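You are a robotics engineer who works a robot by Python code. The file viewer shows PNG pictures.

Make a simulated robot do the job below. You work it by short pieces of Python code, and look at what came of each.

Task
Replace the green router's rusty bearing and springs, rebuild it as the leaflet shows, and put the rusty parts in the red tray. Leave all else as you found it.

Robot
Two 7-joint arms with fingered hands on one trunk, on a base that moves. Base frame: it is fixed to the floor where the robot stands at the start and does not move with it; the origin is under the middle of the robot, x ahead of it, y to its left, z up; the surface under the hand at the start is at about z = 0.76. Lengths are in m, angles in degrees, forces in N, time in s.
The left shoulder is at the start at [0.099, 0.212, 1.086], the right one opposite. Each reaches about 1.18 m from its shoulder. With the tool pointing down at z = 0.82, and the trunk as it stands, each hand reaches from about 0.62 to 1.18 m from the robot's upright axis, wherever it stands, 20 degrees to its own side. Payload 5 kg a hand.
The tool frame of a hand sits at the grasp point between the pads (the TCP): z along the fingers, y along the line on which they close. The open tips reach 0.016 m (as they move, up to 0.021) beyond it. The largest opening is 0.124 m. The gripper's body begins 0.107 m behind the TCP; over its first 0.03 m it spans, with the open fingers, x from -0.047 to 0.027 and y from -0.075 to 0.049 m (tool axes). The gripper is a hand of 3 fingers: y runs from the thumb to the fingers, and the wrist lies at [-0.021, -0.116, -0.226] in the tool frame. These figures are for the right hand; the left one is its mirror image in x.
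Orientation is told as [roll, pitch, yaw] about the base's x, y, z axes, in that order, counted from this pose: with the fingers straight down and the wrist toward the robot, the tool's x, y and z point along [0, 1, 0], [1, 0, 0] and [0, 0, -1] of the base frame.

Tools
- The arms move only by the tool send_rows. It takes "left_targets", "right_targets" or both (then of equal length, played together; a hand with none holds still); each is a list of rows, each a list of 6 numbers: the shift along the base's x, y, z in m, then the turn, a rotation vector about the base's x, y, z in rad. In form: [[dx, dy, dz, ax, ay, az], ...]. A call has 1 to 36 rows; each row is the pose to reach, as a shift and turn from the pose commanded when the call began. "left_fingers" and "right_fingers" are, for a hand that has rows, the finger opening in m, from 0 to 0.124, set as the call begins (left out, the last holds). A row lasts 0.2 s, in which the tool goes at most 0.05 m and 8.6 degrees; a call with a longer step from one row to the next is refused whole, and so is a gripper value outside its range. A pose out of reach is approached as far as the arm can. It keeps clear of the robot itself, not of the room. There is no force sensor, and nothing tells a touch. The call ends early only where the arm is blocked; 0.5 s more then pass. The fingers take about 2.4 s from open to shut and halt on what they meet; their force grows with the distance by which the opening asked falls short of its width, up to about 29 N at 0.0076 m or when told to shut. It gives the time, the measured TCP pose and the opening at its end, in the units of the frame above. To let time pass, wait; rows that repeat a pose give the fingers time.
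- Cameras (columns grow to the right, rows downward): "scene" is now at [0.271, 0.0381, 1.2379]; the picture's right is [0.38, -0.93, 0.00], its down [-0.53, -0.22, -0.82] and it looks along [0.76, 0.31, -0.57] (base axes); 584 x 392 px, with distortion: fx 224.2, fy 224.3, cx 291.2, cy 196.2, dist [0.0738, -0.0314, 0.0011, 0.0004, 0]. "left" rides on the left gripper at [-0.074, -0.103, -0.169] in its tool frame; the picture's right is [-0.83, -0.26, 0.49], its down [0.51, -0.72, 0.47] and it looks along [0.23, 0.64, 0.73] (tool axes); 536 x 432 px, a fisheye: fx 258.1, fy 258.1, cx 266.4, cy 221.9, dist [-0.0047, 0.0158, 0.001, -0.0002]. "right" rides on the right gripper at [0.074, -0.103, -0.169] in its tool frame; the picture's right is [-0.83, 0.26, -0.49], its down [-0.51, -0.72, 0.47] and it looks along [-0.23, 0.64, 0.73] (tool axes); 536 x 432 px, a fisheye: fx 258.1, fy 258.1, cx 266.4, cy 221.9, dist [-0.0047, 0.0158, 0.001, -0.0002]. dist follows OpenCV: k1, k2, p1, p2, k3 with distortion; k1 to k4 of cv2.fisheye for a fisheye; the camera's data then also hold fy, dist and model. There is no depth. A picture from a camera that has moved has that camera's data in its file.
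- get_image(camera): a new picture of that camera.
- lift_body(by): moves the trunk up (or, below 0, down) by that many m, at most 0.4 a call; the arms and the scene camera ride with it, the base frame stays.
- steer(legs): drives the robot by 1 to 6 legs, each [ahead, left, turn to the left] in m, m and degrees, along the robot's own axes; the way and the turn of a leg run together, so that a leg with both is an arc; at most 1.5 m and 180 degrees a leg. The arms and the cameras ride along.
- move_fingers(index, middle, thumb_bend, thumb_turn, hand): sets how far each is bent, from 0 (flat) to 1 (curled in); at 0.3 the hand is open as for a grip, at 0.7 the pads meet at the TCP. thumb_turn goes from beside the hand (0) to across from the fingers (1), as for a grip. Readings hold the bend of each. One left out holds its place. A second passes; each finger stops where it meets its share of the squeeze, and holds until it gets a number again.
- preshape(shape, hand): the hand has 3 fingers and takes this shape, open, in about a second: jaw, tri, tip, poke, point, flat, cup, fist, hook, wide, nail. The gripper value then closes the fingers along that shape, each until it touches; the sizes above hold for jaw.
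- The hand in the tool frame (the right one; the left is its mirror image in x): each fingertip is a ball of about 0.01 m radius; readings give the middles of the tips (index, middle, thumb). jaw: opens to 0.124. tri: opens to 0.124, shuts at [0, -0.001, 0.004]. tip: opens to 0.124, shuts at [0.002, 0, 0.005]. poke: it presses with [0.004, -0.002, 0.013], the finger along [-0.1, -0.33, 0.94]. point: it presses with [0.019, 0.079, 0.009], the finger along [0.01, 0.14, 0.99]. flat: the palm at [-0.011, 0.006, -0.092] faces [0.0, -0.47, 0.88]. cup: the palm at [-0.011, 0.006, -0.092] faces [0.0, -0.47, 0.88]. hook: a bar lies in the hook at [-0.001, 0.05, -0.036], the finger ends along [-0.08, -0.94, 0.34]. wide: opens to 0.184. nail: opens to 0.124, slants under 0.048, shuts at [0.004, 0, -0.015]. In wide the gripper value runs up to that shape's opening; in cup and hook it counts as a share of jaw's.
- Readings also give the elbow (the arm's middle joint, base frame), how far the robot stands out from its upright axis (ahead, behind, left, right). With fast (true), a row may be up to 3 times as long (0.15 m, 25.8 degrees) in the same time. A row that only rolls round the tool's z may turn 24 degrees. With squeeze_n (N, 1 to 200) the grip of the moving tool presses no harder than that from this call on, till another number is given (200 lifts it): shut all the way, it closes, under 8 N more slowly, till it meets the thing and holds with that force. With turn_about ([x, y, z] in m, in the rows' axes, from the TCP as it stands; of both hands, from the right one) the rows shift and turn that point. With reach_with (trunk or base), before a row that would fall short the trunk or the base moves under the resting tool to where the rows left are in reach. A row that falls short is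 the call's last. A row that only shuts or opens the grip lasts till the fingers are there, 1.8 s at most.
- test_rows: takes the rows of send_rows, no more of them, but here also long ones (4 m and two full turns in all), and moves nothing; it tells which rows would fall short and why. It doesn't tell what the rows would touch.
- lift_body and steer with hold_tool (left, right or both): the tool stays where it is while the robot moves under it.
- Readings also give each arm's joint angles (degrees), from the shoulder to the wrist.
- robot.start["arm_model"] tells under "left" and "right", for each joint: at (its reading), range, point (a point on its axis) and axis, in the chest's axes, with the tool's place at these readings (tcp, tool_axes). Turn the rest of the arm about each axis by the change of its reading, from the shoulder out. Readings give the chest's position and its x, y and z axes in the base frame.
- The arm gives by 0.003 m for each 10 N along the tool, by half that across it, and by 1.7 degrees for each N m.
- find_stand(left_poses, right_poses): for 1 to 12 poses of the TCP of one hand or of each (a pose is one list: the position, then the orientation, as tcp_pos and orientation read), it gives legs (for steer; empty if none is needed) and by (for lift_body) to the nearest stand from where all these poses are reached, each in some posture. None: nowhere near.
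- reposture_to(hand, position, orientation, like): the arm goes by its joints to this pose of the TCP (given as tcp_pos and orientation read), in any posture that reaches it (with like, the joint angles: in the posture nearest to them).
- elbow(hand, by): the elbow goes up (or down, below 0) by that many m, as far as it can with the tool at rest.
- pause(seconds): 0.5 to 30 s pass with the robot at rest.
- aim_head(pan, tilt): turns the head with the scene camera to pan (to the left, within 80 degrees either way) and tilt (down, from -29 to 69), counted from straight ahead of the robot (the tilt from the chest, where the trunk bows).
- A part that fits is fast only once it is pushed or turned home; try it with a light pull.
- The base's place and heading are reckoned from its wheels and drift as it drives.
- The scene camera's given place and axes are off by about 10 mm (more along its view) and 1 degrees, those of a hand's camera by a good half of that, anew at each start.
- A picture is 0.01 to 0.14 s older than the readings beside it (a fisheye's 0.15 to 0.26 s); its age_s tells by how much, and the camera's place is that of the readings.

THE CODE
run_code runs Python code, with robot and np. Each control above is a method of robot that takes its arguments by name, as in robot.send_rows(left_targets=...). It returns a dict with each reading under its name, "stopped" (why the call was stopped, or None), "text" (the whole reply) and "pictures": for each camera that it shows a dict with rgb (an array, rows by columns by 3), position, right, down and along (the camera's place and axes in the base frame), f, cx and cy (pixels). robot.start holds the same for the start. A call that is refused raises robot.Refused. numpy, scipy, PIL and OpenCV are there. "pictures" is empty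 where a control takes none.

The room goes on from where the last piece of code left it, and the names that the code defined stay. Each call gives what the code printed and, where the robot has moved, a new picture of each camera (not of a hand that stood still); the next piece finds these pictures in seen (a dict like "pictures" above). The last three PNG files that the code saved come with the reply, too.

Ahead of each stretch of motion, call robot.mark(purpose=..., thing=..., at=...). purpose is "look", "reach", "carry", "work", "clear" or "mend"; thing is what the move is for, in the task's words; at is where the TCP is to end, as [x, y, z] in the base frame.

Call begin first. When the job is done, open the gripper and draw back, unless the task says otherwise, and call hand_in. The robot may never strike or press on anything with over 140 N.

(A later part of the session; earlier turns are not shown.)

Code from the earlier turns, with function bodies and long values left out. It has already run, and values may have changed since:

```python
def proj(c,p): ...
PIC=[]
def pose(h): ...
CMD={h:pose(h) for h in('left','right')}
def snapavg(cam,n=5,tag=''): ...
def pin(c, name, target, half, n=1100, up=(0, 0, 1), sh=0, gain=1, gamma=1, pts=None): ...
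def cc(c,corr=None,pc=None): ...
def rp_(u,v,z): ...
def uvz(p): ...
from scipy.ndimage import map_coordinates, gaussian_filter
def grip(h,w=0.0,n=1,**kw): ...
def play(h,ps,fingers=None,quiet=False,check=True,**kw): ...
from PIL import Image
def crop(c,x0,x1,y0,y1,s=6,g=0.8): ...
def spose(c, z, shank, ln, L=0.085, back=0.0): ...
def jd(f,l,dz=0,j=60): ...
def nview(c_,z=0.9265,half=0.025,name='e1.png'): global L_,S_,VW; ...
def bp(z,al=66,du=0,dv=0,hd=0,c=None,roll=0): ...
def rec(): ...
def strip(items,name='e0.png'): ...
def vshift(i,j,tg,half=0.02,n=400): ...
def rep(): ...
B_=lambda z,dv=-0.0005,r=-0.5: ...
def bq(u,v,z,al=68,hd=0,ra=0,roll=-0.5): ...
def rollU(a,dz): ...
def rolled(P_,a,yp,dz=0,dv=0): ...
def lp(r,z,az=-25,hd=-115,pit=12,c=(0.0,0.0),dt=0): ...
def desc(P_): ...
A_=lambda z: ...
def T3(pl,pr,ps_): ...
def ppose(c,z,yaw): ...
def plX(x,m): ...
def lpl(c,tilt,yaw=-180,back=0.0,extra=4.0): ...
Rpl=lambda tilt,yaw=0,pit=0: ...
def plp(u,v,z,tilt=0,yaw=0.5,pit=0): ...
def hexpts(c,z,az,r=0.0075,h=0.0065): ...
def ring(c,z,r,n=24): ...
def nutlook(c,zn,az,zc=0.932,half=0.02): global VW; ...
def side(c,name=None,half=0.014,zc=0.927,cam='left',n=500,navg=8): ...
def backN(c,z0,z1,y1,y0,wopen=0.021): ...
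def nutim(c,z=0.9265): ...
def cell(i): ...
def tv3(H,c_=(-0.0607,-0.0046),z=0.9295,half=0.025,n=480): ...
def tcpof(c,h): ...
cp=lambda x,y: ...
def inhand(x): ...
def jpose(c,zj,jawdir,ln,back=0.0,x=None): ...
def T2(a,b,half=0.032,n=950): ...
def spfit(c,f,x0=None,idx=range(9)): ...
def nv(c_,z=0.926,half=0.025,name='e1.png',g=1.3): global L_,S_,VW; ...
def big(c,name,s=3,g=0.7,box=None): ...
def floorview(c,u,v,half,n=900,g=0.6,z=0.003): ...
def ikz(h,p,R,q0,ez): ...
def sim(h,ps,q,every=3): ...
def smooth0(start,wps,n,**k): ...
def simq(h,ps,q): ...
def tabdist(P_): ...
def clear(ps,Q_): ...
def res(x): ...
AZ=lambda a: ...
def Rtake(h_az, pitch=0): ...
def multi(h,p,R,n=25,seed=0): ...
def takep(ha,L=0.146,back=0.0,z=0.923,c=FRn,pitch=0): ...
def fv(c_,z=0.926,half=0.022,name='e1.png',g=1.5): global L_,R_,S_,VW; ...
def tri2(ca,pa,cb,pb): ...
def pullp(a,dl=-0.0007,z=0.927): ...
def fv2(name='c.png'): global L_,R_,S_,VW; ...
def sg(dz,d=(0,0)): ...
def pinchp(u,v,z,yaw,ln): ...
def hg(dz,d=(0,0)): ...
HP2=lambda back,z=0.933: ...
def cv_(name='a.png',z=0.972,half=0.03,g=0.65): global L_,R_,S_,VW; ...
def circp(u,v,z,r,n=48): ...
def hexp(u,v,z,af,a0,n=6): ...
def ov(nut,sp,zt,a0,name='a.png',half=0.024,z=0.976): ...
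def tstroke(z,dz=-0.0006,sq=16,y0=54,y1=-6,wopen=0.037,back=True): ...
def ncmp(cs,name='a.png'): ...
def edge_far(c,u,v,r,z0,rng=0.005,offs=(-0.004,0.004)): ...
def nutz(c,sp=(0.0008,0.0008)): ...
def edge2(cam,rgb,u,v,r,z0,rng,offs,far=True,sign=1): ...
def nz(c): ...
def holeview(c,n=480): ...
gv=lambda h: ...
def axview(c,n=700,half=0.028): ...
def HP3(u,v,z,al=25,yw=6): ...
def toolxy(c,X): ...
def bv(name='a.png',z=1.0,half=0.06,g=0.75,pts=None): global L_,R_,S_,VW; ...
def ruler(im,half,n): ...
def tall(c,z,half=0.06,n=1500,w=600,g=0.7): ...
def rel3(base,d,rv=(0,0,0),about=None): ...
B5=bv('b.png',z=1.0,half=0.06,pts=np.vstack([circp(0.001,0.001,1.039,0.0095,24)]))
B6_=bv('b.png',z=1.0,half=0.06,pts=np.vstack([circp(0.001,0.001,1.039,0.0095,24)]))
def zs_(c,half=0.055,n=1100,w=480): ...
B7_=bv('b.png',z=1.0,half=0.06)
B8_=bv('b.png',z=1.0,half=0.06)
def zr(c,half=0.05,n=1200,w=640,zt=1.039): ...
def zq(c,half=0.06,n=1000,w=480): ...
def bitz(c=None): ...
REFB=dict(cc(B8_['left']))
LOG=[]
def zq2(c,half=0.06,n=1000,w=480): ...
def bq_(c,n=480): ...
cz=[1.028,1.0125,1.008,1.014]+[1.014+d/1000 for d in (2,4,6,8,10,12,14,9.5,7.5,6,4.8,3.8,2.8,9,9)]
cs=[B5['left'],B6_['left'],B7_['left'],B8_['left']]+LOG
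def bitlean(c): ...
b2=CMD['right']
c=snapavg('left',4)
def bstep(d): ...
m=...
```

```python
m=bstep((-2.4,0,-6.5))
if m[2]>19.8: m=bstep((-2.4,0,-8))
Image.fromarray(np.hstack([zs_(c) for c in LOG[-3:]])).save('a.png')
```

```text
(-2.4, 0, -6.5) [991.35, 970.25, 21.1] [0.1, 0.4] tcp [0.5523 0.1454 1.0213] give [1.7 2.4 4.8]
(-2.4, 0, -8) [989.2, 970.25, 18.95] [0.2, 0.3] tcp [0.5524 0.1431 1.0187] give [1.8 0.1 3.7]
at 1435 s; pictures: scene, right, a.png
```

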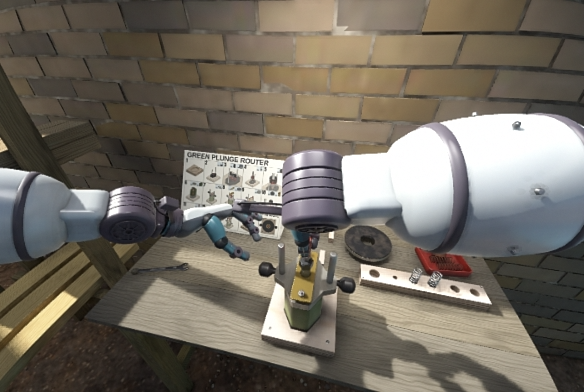

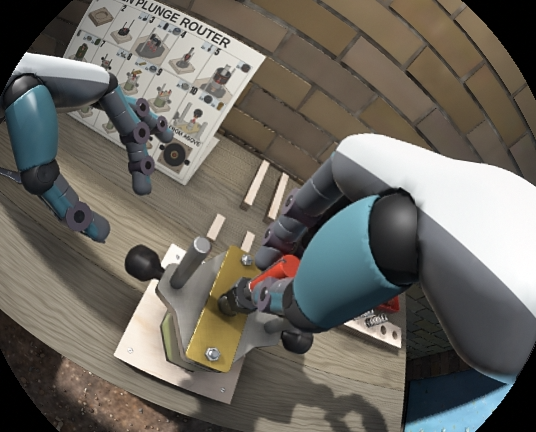

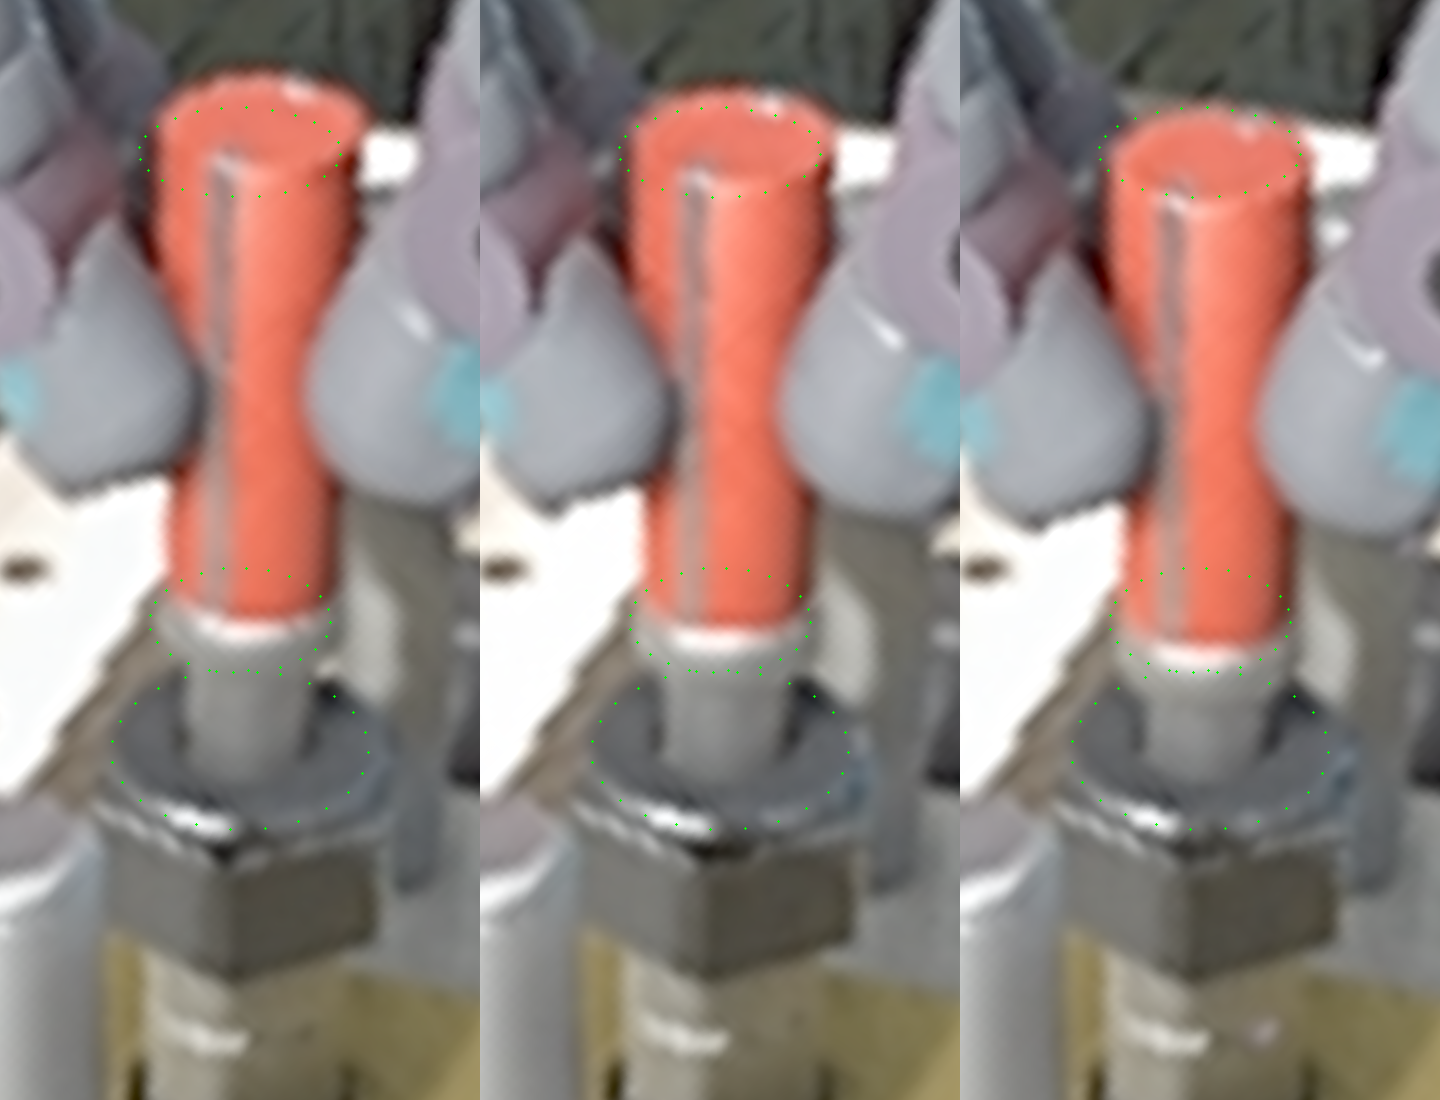

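```python
print([(i,PIC[i]['cam'],PIC[i]['st']['clock'],uvz(PIC[i]['position']).round(2).tolist()) for i in range(0,70)])
def zq3(c,half=0.06,n=1000,w=480):
    c=cc(c); pts=np.vstack([circp(0.0015,0.0007,1.039,0.0095,24),circp(0.0015,0.0007,0.970,0.0135,24),circp(0.002,0.0605,1.004,0.008,16),circp(0.002,-0.0595,1.004,0.008,16)])
    return pin(c,None,rp_(0.001,0.001,0.99),half,n,sh=0.7,gamma=0.7,pts=pts)[:,n//2-w//2:n//2+w//2]
Image.fromarray(np.hstack([zq3(PIC[i]) for i in (4,5,8,50)])).save('a.png')
Image.fromarray(np.hstack([zq3(PIC[i]) for i in (20,25,35,38)])).save('b.png')
```

```text
[(0, 'scene', 0.0, [-0.3, -0.05, 1.24]), (1, 'right', 0.0, [-0.0, -0.16, 1.2]), (2, 'left', 0.0, [-0.03, 0.3, 1.19]), (3, 'left', 1.7, [0.03, 0.31, 1.01]), (4, 'scene', 1.7, [-0.3, -0.05, 1.24]), (5, 'left', 1.7, [0.03, 0.31, 1.01]), (6, 'scene', 1.7, [-0.3, -0.05, 1.24]), (7, 'right', 1.7, [-0.0, -0.16, 1.2]), (8, 'left', 5.5, [-0.01, 0.34, 1.02]), (9, 'right', 5.5, [-0.11, 0.08, 1.24]), (10, 'scene', 5.5, [-0.3, -0.05, 1.24]), (11, 'left', 6.8, [-0.01, 0.34, 1.02]), (12, 'left', 9.5, [-0.01, 0.34, 1.02]), (13, 'left', 10.8, [-0.01, 0.34, 1.02]), (14, 'left', 12.1, [-0.01, 0.34, 1.02]), (15, 'left', 14.0, [-0.01, 0.34, 1.02]), (16, 'left', 14.9, [-0.01, 0.34, 1.02]), (17, 'left', 17.3, [-0.01, 0.34, 1.02]), (18, 'left', 19.1, [-0.01, 0.34, 1.02]), (19, 'left', 21.3, [-0.01, 0.34, 1.02]), (20, 'left', 23.6, [-0.01, 0.34, 1.02]), (21, 'right', 23.6, [-0.09, 0.07, 1.26]), (22, 'scene', 23.6, [-0.3, -0.05, 1.24]), (23, 'left', 29.2, [0.08, 0.14, 1.22]), (24, 'right', 29.2, [0.08, -0.14, 1.23]), (25, 'scene', 29.2, [-0.3, -0.05, 1.24]), (26, 'scene', 30.9, [-0.3, -0.05, 1.24]), (27, 'left', 30.9, [0.08, 0.12, 1.22]), (28, 'right', 30.9, [0.08, -0.12, 1.21]), (29, 'scene', 30.9, [-0.3, -0.05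, 1.24]), (30, 'left', 32.4, [0.08, 0.12, 1.22]), (31, 'right', 32.4, [0.08, -0.11, 1.22]), (32, 'scene', 32.4, [-0.3, -0.05, 1.24]), (33, 'left', 33.3, [0.08, 0.11, 1.24]), (34, 'right', 33.3, [0.08, -0.11, 1.24]), (35, 'scene', 33.3, [-0.3, -0.05, 1.24]), (36, 'left', 37.3, [0.21, 0.05, 1.25]), (37, 'right', 37.3, [0.26, -0.18, 1.25]), (38, 'scene', 37.3, [-0.3, -0.05, 1.24]), (39, 'left', 42.5, [0.31, -0.05, 1.03]), (40, 'right', 42.5, [0.39, -0.26, 1.03]), (41, 'scene', 42.5, [-0.3, -0.05, 1.24]), (42, 'left', 44.6, [0.31, -0.05, 1.0]), (43, 'right', 44.6, [0.39, -0.26, 1.0]), (44, 'scene', 44.6, [-0.3, -0.05, 1.24]), (45, 'left', 46.9, [0.3, -0.04, 1.09]), (46, 'right', 46.9, [0.4, -0.27, 1.09]), (47, 'scene', 46.9, [-0.3, -0.05, 1.24]), (48, 'left', 52.0, [-0.11, 0.25, 1.03]), (49, 'right', 52.0, [-0.1, 0.02, 1.22]), (50, 'scene', 52.0, [-0.3, -0.05, 1.23]), (51, 'left', 55.4, [-0.12, 0.25, 1.03]), (52, 'right', 55.4, [-0.1, 0.02, 1.13]), (53, 'left', 57.4, [-0.12, 0.25, 1.03]), (54, 'right', 57.4, [-0.1, 0.02, 1.24]), (55, 'right', 62.4, [0.19, -0.54, 0.97]), (56, 'scene', 62.4, [-0.3, -0.05, 1.24]), (57, 'left', 69.4, [-0.12, 0.25, 1.03]), (58, 'right', 69.4, [-0.1, 0.14, 1.13]), (59, 'right', 75.1, [0.16, -0.55, 0.97]), (60, 'scene', 75.1, [-0.3, -0.05, 1.24]), (61, 'left', 82.7, [-0.12, 0.25, 1.03]), (62, 'right', 82.7, [-0.1, 0.08, 1.19]), (63, 'scene', 82.7, [-0.3, -0.05, 1.24]), (64, 'left', 84.0, [-0.12, 0.25, 1.03]), (65, 'right', 84.0, [-0.1, 0.08, 1.2]), (66, 'left', 87.7, [-0.12, 0.25, 1.03]), (67, 'right', 87.7, [-0.1, 0.08, 1.19]), (68, 'left', 91.0, [-0.12, 0.25, 1.03]), (69, 'right', 91.0, [-0.1, 0.08, 1.2])]
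at 1435 s; pictures: a.png, b.png
```

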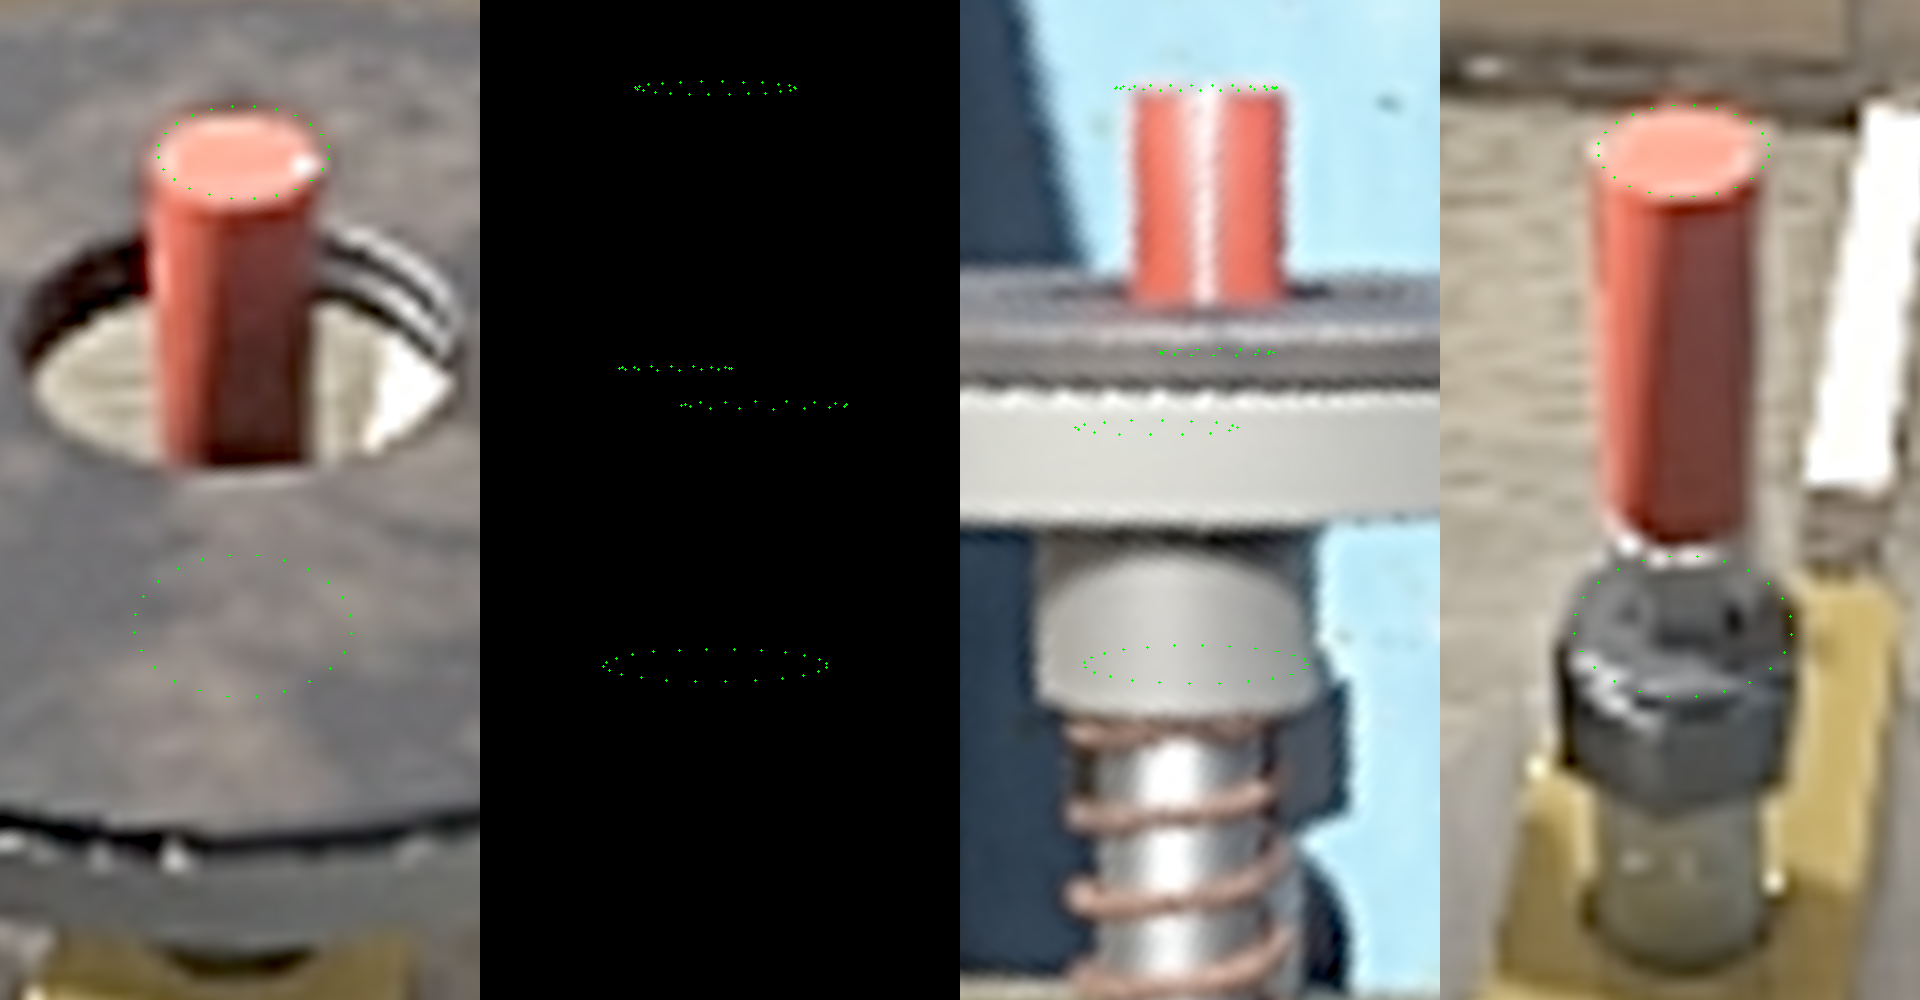

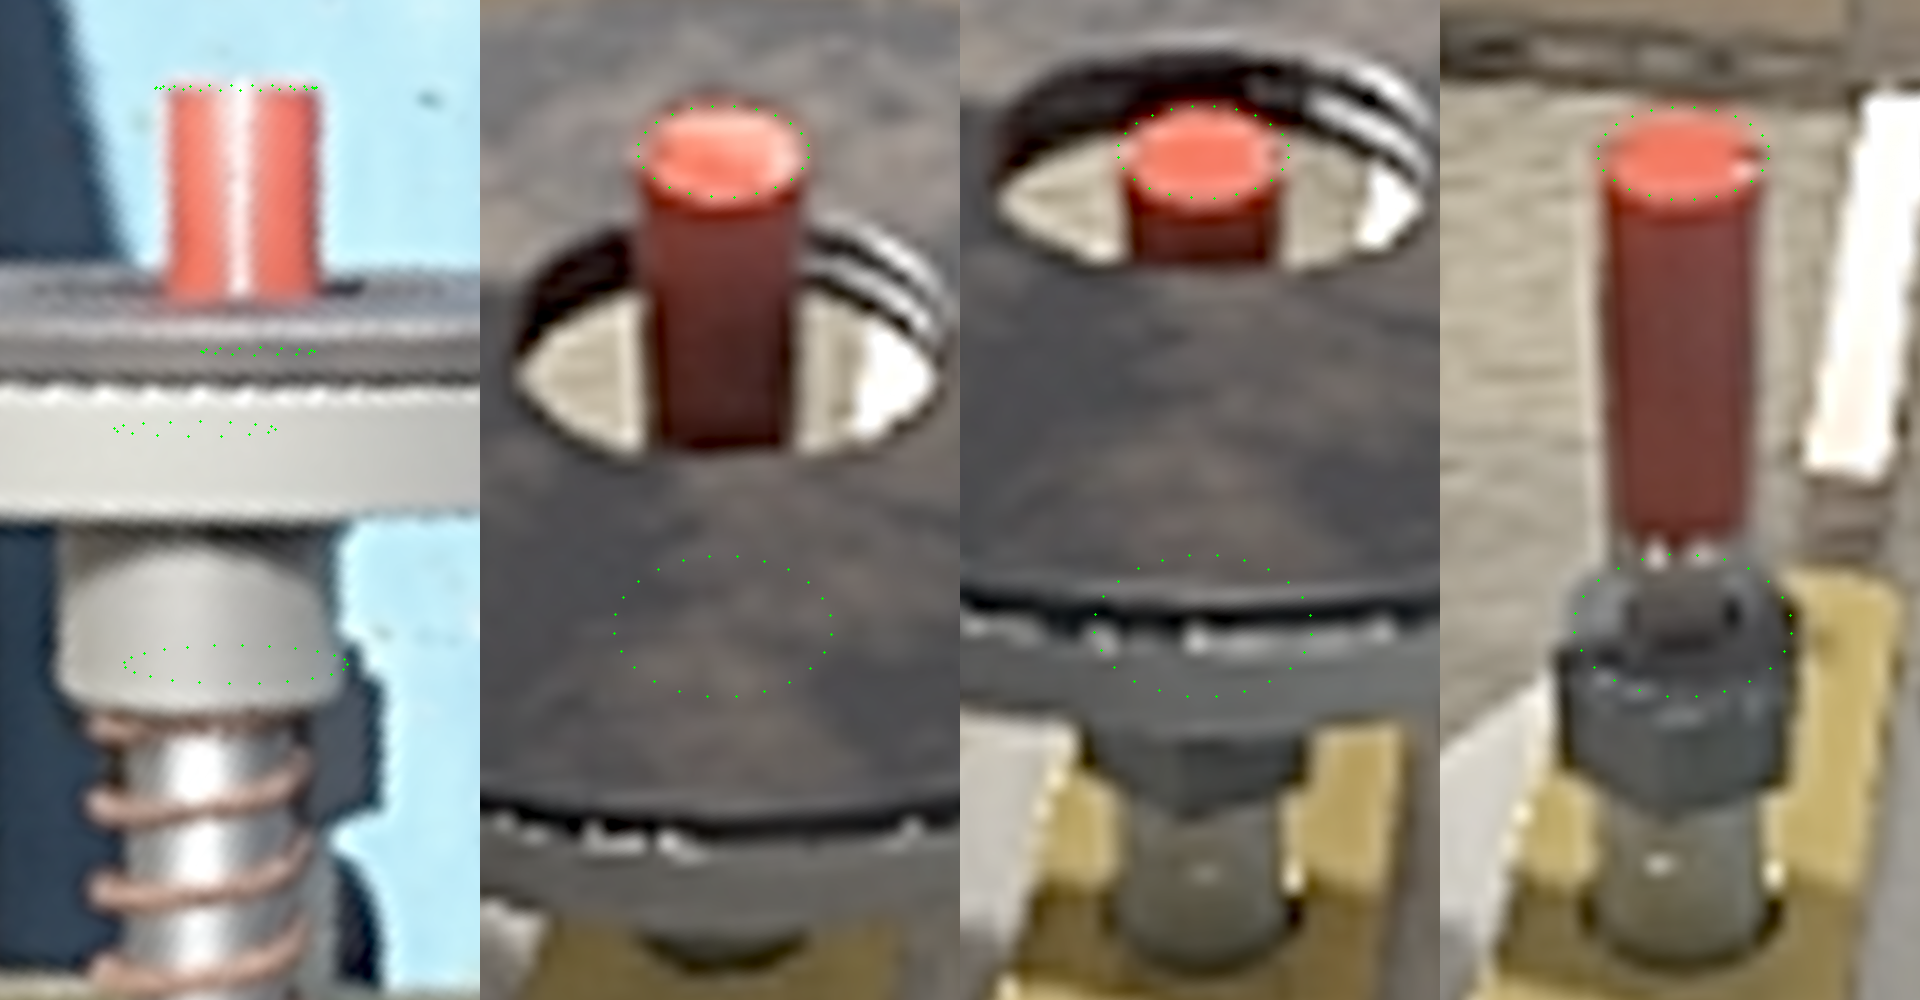

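```python
Rn=snapavg('right',6); Ln=snapavg('left',6)
def zr2(c,half=0.04,n=1200,w=640):
    c=cc(c); pts=np.vstack([circp(0.001,0.001,0.970,0.0135,24),circp(0.001,0.001,0.920,0.0125,24),circp(0.001,0.001,0.936,0.0115,24)])
    return pin(c,None,rp_(0.001,0.001,0.955),half,n,sh=0.7,gamma=0.6,pts=pts)[:,n//2-w//2:n//2+w//2]
Image.fromarray(np.hstack([zr2(Rn),zr2(PIC[67]),zr2(PIC[69])])).save('a.png')
Image.fromarray(np.hstack([zr2(Ln),zr2(PIC[66]),zr2(PIC[68])])).save('b.png')
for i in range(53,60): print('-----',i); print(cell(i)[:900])
```

```text
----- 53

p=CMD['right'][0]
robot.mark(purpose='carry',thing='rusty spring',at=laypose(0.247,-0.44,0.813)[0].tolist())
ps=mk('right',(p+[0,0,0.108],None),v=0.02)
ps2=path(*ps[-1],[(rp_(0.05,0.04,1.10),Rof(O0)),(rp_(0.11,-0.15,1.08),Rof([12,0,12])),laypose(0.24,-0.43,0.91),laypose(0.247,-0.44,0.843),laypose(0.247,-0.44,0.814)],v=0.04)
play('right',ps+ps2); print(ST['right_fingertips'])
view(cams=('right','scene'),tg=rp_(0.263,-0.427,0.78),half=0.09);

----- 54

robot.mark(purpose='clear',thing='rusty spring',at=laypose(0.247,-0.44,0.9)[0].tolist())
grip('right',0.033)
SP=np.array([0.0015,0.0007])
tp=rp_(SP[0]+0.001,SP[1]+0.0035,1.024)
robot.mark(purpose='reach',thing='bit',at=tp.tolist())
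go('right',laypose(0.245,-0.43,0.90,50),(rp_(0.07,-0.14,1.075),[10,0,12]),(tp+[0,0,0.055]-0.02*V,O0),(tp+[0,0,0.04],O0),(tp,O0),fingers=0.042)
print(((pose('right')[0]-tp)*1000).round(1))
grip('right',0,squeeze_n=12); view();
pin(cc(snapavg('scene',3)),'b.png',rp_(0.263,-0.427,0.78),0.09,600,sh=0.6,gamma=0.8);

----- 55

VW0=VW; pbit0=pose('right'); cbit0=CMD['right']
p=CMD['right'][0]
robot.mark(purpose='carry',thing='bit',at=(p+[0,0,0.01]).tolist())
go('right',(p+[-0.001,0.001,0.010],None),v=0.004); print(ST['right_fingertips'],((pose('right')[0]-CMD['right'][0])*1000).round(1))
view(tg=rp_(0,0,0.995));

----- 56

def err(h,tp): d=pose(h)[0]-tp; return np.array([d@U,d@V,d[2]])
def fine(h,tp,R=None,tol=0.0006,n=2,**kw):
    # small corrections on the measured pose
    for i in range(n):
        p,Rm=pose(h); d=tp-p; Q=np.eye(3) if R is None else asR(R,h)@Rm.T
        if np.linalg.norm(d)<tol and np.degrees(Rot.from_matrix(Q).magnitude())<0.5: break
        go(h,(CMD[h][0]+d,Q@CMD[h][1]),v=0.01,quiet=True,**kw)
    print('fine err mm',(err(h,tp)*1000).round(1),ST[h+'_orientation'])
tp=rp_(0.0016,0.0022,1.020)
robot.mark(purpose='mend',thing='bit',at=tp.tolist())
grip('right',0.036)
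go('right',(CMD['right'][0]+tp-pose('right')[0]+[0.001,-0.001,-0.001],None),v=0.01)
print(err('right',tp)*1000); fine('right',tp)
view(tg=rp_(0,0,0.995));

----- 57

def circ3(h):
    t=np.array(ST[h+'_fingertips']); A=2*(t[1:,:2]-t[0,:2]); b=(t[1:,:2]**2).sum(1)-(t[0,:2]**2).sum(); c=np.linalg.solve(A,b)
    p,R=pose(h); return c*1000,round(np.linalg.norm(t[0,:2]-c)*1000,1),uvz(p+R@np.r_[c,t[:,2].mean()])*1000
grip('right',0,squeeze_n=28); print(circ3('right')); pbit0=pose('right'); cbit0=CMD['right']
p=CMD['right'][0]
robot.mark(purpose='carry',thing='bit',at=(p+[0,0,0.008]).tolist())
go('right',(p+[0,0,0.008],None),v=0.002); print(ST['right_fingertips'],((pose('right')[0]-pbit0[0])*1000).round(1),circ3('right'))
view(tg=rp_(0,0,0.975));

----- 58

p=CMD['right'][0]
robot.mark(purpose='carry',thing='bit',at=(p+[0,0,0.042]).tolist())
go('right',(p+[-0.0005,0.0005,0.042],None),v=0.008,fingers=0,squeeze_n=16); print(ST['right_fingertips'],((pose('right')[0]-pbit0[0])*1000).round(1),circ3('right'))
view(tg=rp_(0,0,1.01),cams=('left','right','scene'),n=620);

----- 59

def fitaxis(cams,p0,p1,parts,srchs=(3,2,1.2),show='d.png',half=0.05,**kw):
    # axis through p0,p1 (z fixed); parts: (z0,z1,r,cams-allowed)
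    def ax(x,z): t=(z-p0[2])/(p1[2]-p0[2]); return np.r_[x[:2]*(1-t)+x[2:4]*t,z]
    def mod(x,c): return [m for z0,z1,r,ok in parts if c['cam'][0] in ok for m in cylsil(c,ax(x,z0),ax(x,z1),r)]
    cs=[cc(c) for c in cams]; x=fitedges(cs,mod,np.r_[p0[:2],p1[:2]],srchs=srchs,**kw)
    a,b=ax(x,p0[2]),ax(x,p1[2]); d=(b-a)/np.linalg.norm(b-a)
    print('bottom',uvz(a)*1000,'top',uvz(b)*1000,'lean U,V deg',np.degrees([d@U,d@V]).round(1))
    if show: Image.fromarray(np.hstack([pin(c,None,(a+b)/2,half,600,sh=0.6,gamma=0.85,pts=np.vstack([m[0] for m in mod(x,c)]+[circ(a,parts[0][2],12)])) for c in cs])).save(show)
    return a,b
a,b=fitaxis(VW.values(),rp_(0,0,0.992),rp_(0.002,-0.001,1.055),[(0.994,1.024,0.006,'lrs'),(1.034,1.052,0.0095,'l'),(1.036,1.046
at 1435 s; pictures: a.png, b.png
```

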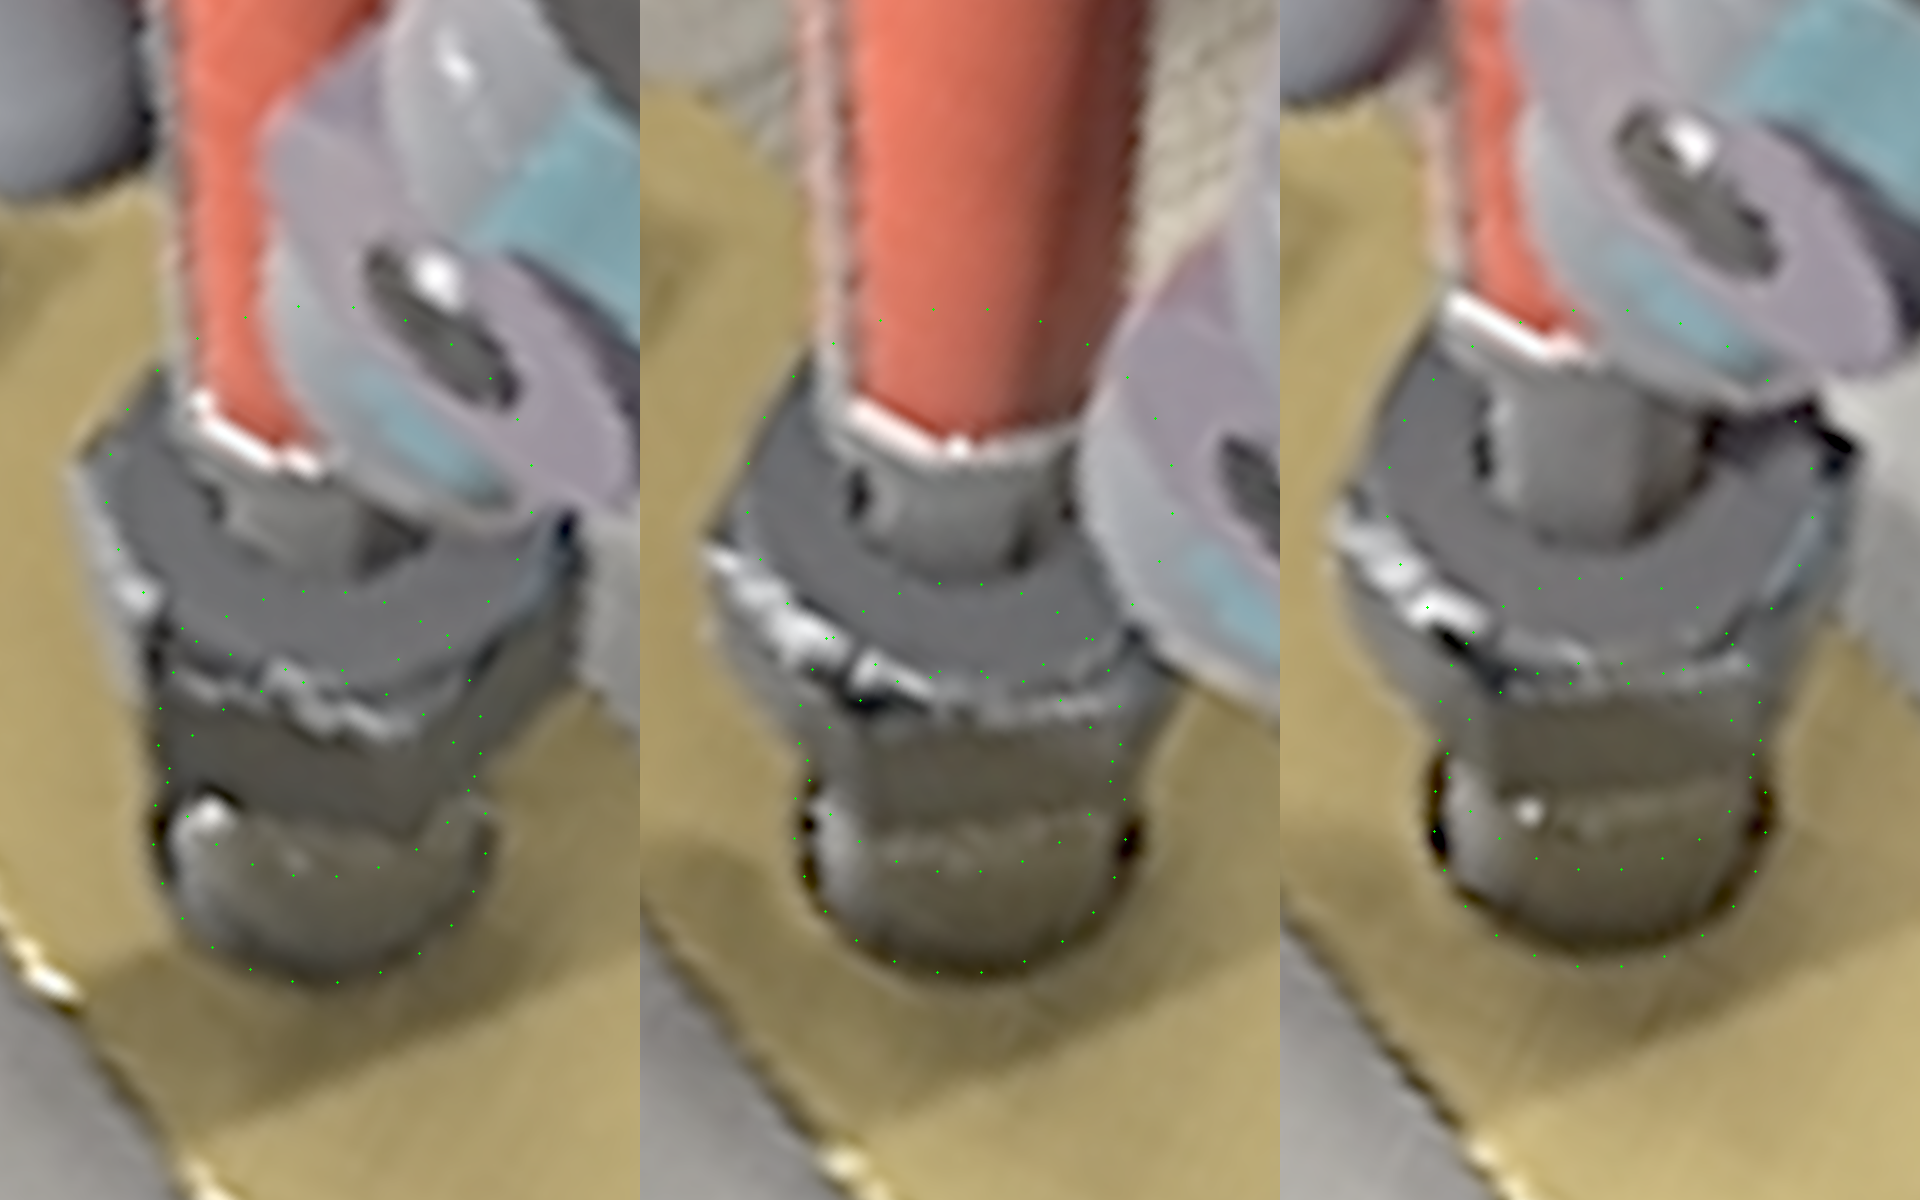

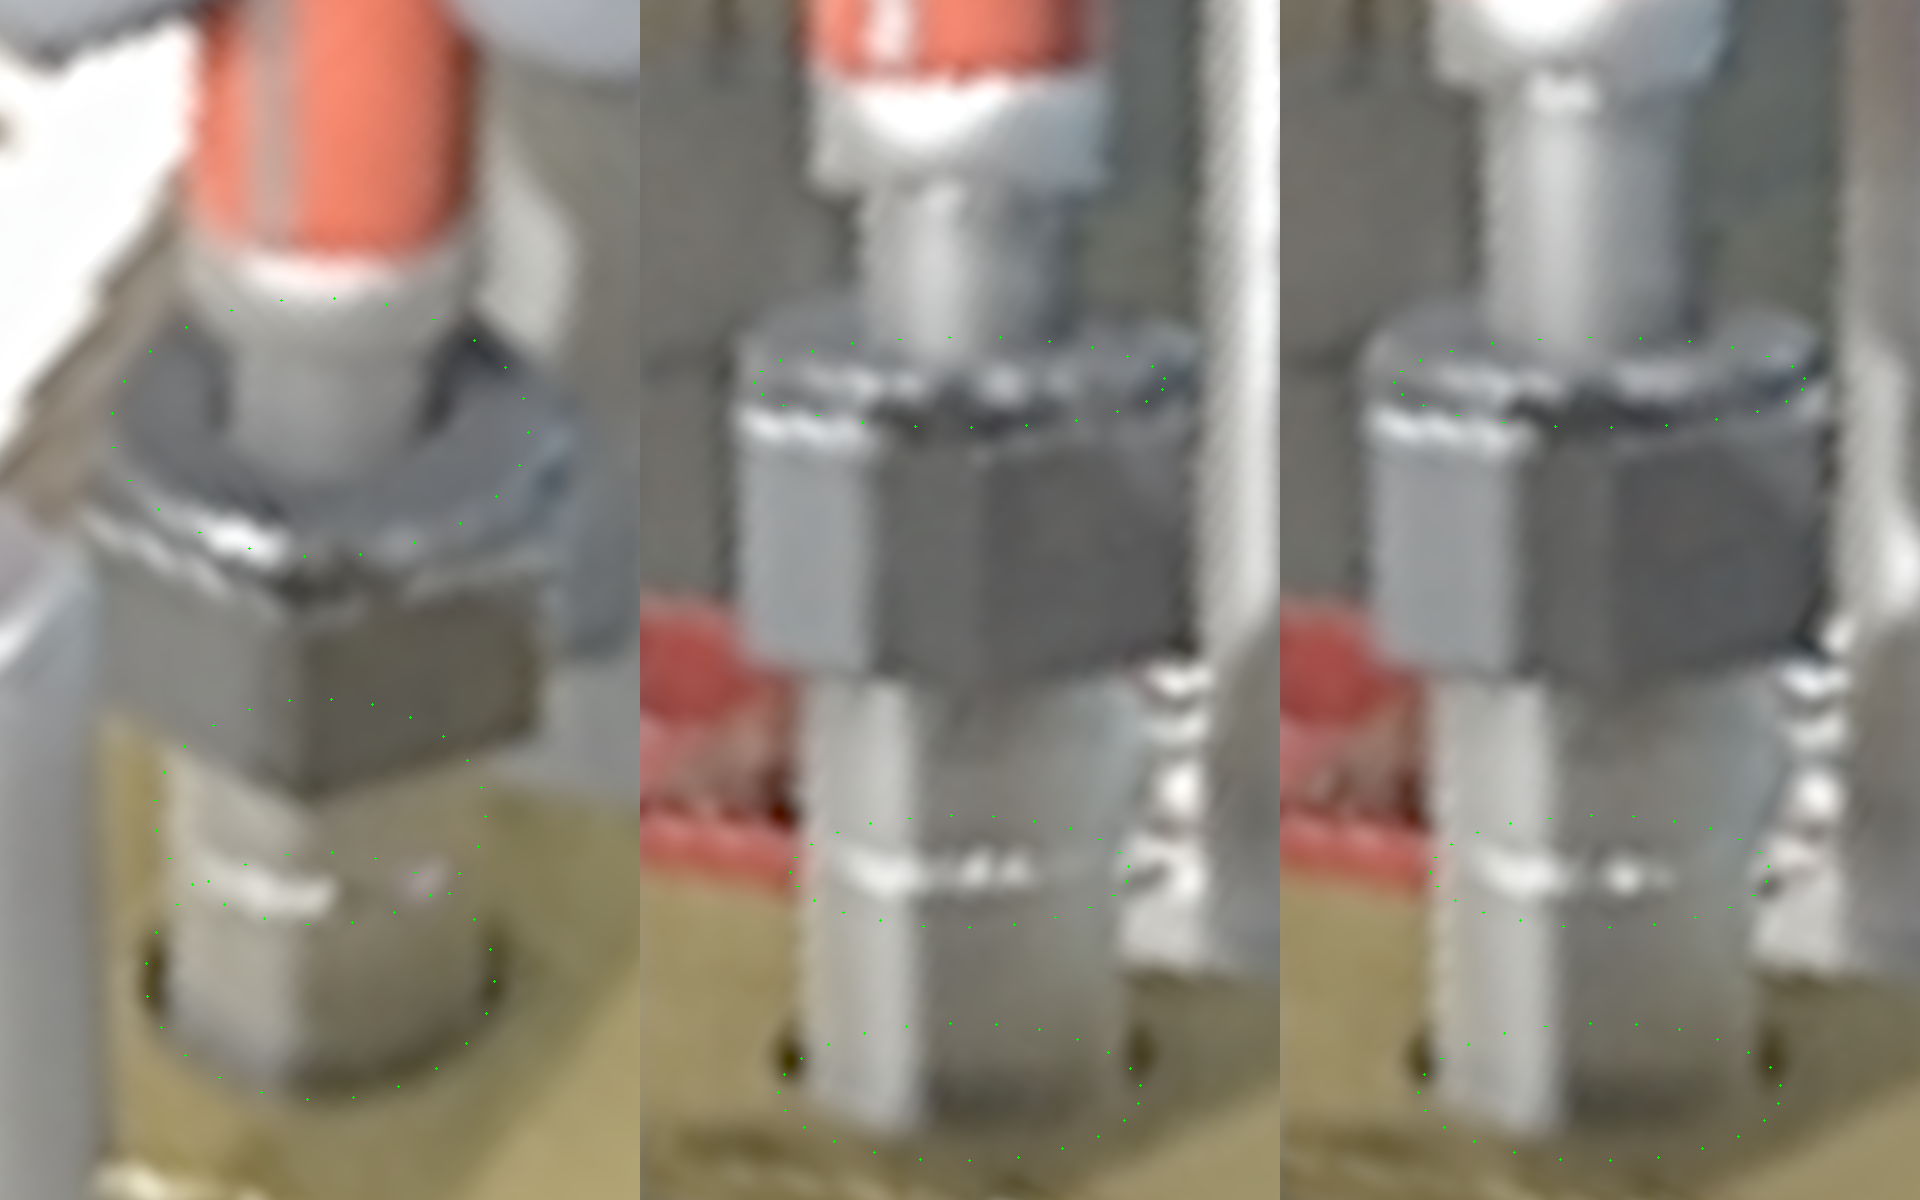

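```python
m=bstep((-2.4,0,-9.1))
robot.mark(purpose='clear',thing='bit',at=[float(x) for x in rel3(b2,(-2.4,0,-6))[0]])
play('right',[rel3(b2,(-2.4,0,-6.5))],quiet=True)
grip('right',0.04); c=snapavg('left',5); LOG.append(c); print([float(x) for x in bitz(c)],bitlean(c))
Image.fromarray(np.hstack([zs_(c) for c in LOG[-2:]+[PIC[66]]])).save('a.png')
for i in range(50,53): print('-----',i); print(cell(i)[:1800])
```

```text
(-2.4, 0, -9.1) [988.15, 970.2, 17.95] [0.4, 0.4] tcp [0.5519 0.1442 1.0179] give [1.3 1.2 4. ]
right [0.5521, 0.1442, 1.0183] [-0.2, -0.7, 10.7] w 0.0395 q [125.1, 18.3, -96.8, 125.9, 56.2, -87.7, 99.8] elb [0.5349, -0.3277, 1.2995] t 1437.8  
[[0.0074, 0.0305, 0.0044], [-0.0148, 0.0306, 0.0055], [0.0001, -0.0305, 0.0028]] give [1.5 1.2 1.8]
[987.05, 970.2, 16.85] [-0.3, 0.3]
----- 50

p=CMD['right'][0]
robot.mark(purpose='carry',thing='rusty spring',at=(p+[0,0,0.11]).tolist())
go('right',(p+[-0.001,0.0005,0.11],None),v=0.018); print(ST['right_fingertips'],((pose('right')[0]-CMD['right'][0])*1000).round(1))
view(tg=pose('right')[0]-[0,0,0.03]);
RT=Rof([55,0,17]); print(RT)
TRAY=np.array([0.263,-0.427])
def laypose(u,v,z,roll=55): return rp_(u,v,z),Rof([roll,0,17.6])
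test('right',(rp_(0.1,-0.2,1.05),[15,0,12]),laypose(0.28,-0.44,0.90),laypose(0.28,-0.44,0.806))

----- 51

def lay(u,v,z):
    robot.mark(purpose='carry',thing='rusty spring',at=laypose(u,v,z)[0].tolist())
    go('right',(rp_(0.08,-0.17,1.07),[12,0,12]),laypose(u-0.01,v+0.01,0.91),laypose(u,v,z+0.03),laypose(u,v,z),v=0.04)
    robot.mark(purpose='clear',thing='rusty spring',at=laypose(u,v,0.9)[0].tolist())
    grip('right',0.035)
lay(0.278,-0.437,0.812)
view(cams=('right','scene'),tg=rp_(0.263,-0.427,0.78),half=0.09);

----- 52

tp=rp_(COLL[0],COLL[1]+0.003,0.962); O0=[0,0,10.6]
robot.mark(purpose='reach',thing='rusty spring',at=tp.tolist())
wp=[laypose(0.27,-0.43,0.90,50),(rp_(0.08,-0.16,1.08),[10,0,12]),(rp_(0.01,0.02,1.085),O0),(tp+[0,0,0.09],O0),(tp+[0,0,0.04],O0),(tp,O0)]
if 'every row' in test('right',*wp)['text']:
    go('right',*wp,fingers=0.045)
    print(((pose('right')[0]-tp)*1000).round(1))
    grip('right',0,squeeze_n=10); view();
at 1438 s; pictures: scene, right, a.png
```

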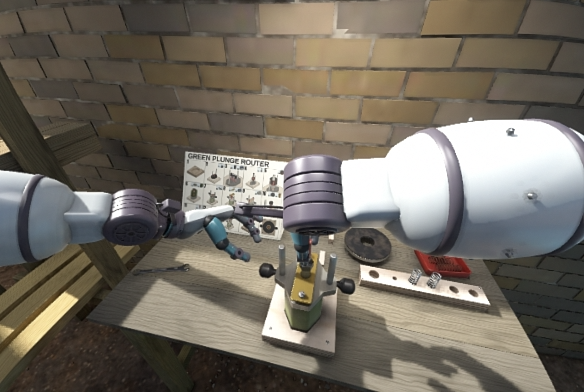

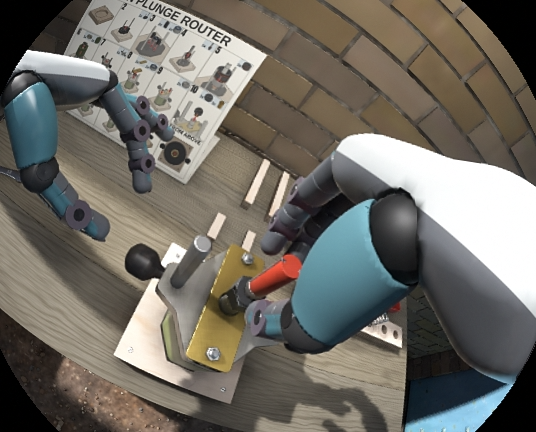

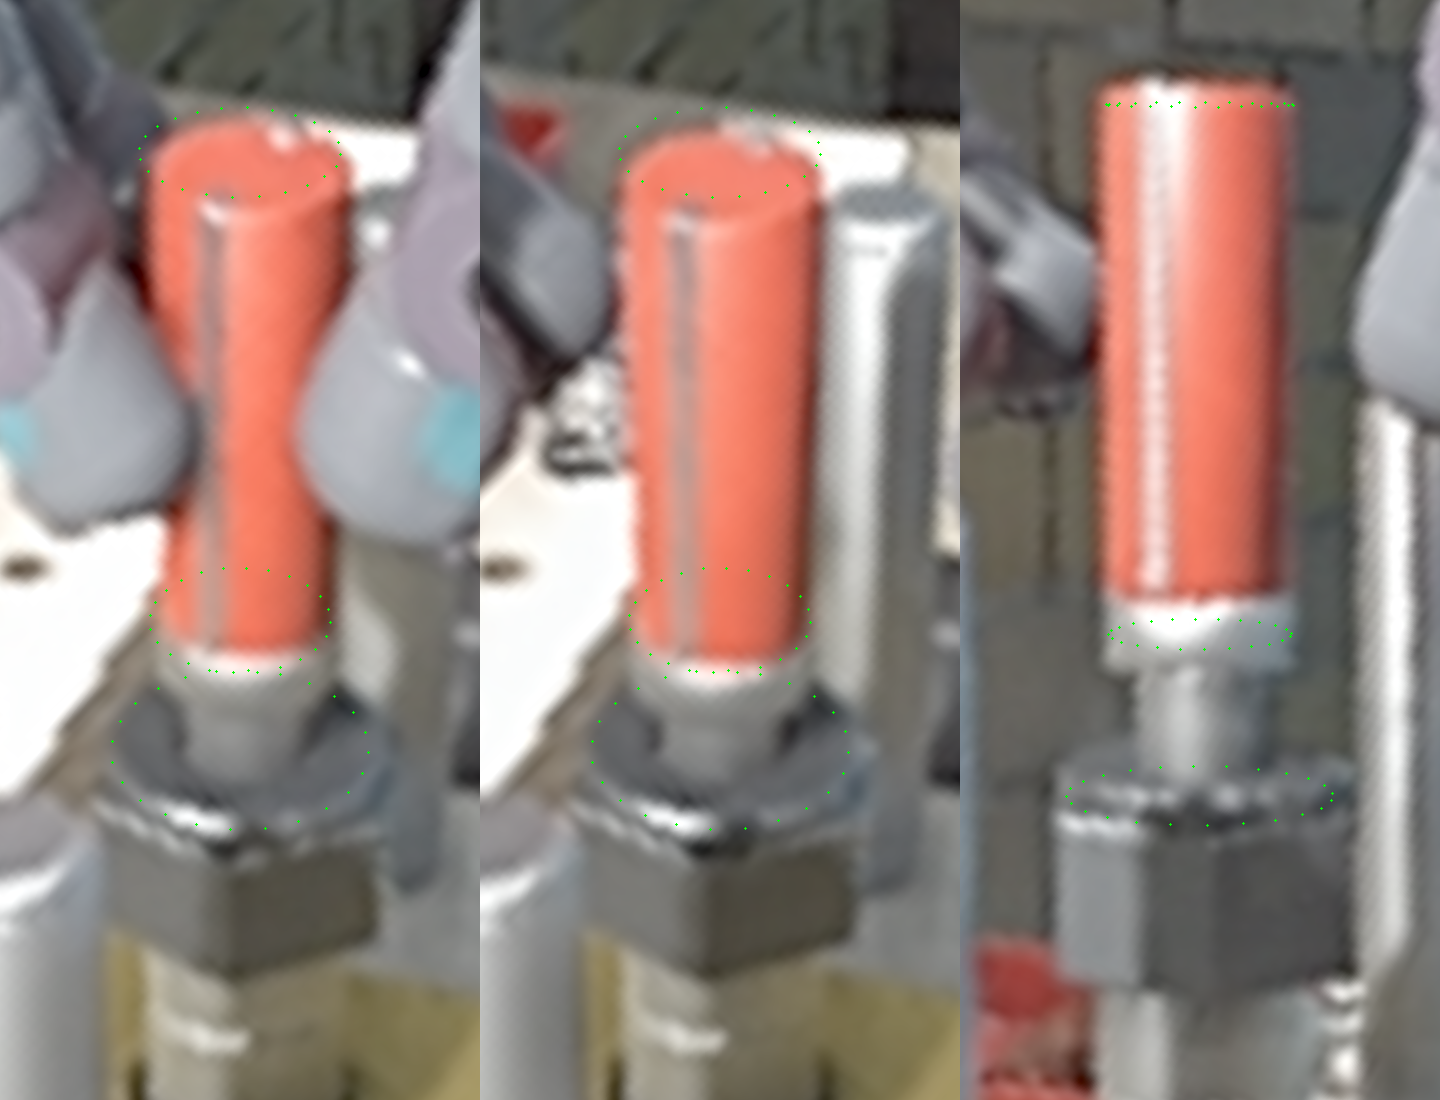

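```python
Rn=snapavg('right',8); Ln=snapavg('left',8); print(bitz(Ln))
def zr3(c,half=0.03,n=1200,w=640):
    c=cc(c); pts=np.vstack([circp(0.001,0.001,0.970,0.0135,24),circp(0.001,0.001,0.988,0.0092,24)])
    return pin(c,None,rp_(0.001,0.001,0.972),half,n,sh=0.7,gamma=0.6,pts=pts)[:,n//2-w//2:n//2+w//2]
Image.fromarray(np.hstack([zr3(Rn),zr3(PIC[62]),zr3(PIC[49])])).save('a.png')
Image.fromarray(np.hstack([zr3(Ln),zr3(PIC[48]),zr3(PIC[57])])).save('b.png')
for i in (48,51,53,57,61,64,66):
    REFB=dict(cc(PIC[i])); print(i,[float(x) for x in bitz(PIC[i])])
REFB=dict(cc(B8_['left']))
print(uvz(Rn['position']),uvz(PIC[62]['position']))
```

```text
(np.float64(987.05), np.float64(970.2), np.float64(16.85))
48 [988.75, 970.1, 18.65]
51 [990.8, 972.5, 18.3]
53 [990.95, 972.75, 18.2]
57 [1009.75, 975.0, 34.75]
61 [990.95, 972.65, 18.3]
64 [991.75, 972.95, 18.8]
66 [991.45, 972.6, 18.85]
[-0.1078  0.0775  1.1854] [-0.1015  0.0802  1.1924]
at 1438 s; pictures: a.png, b.png
```

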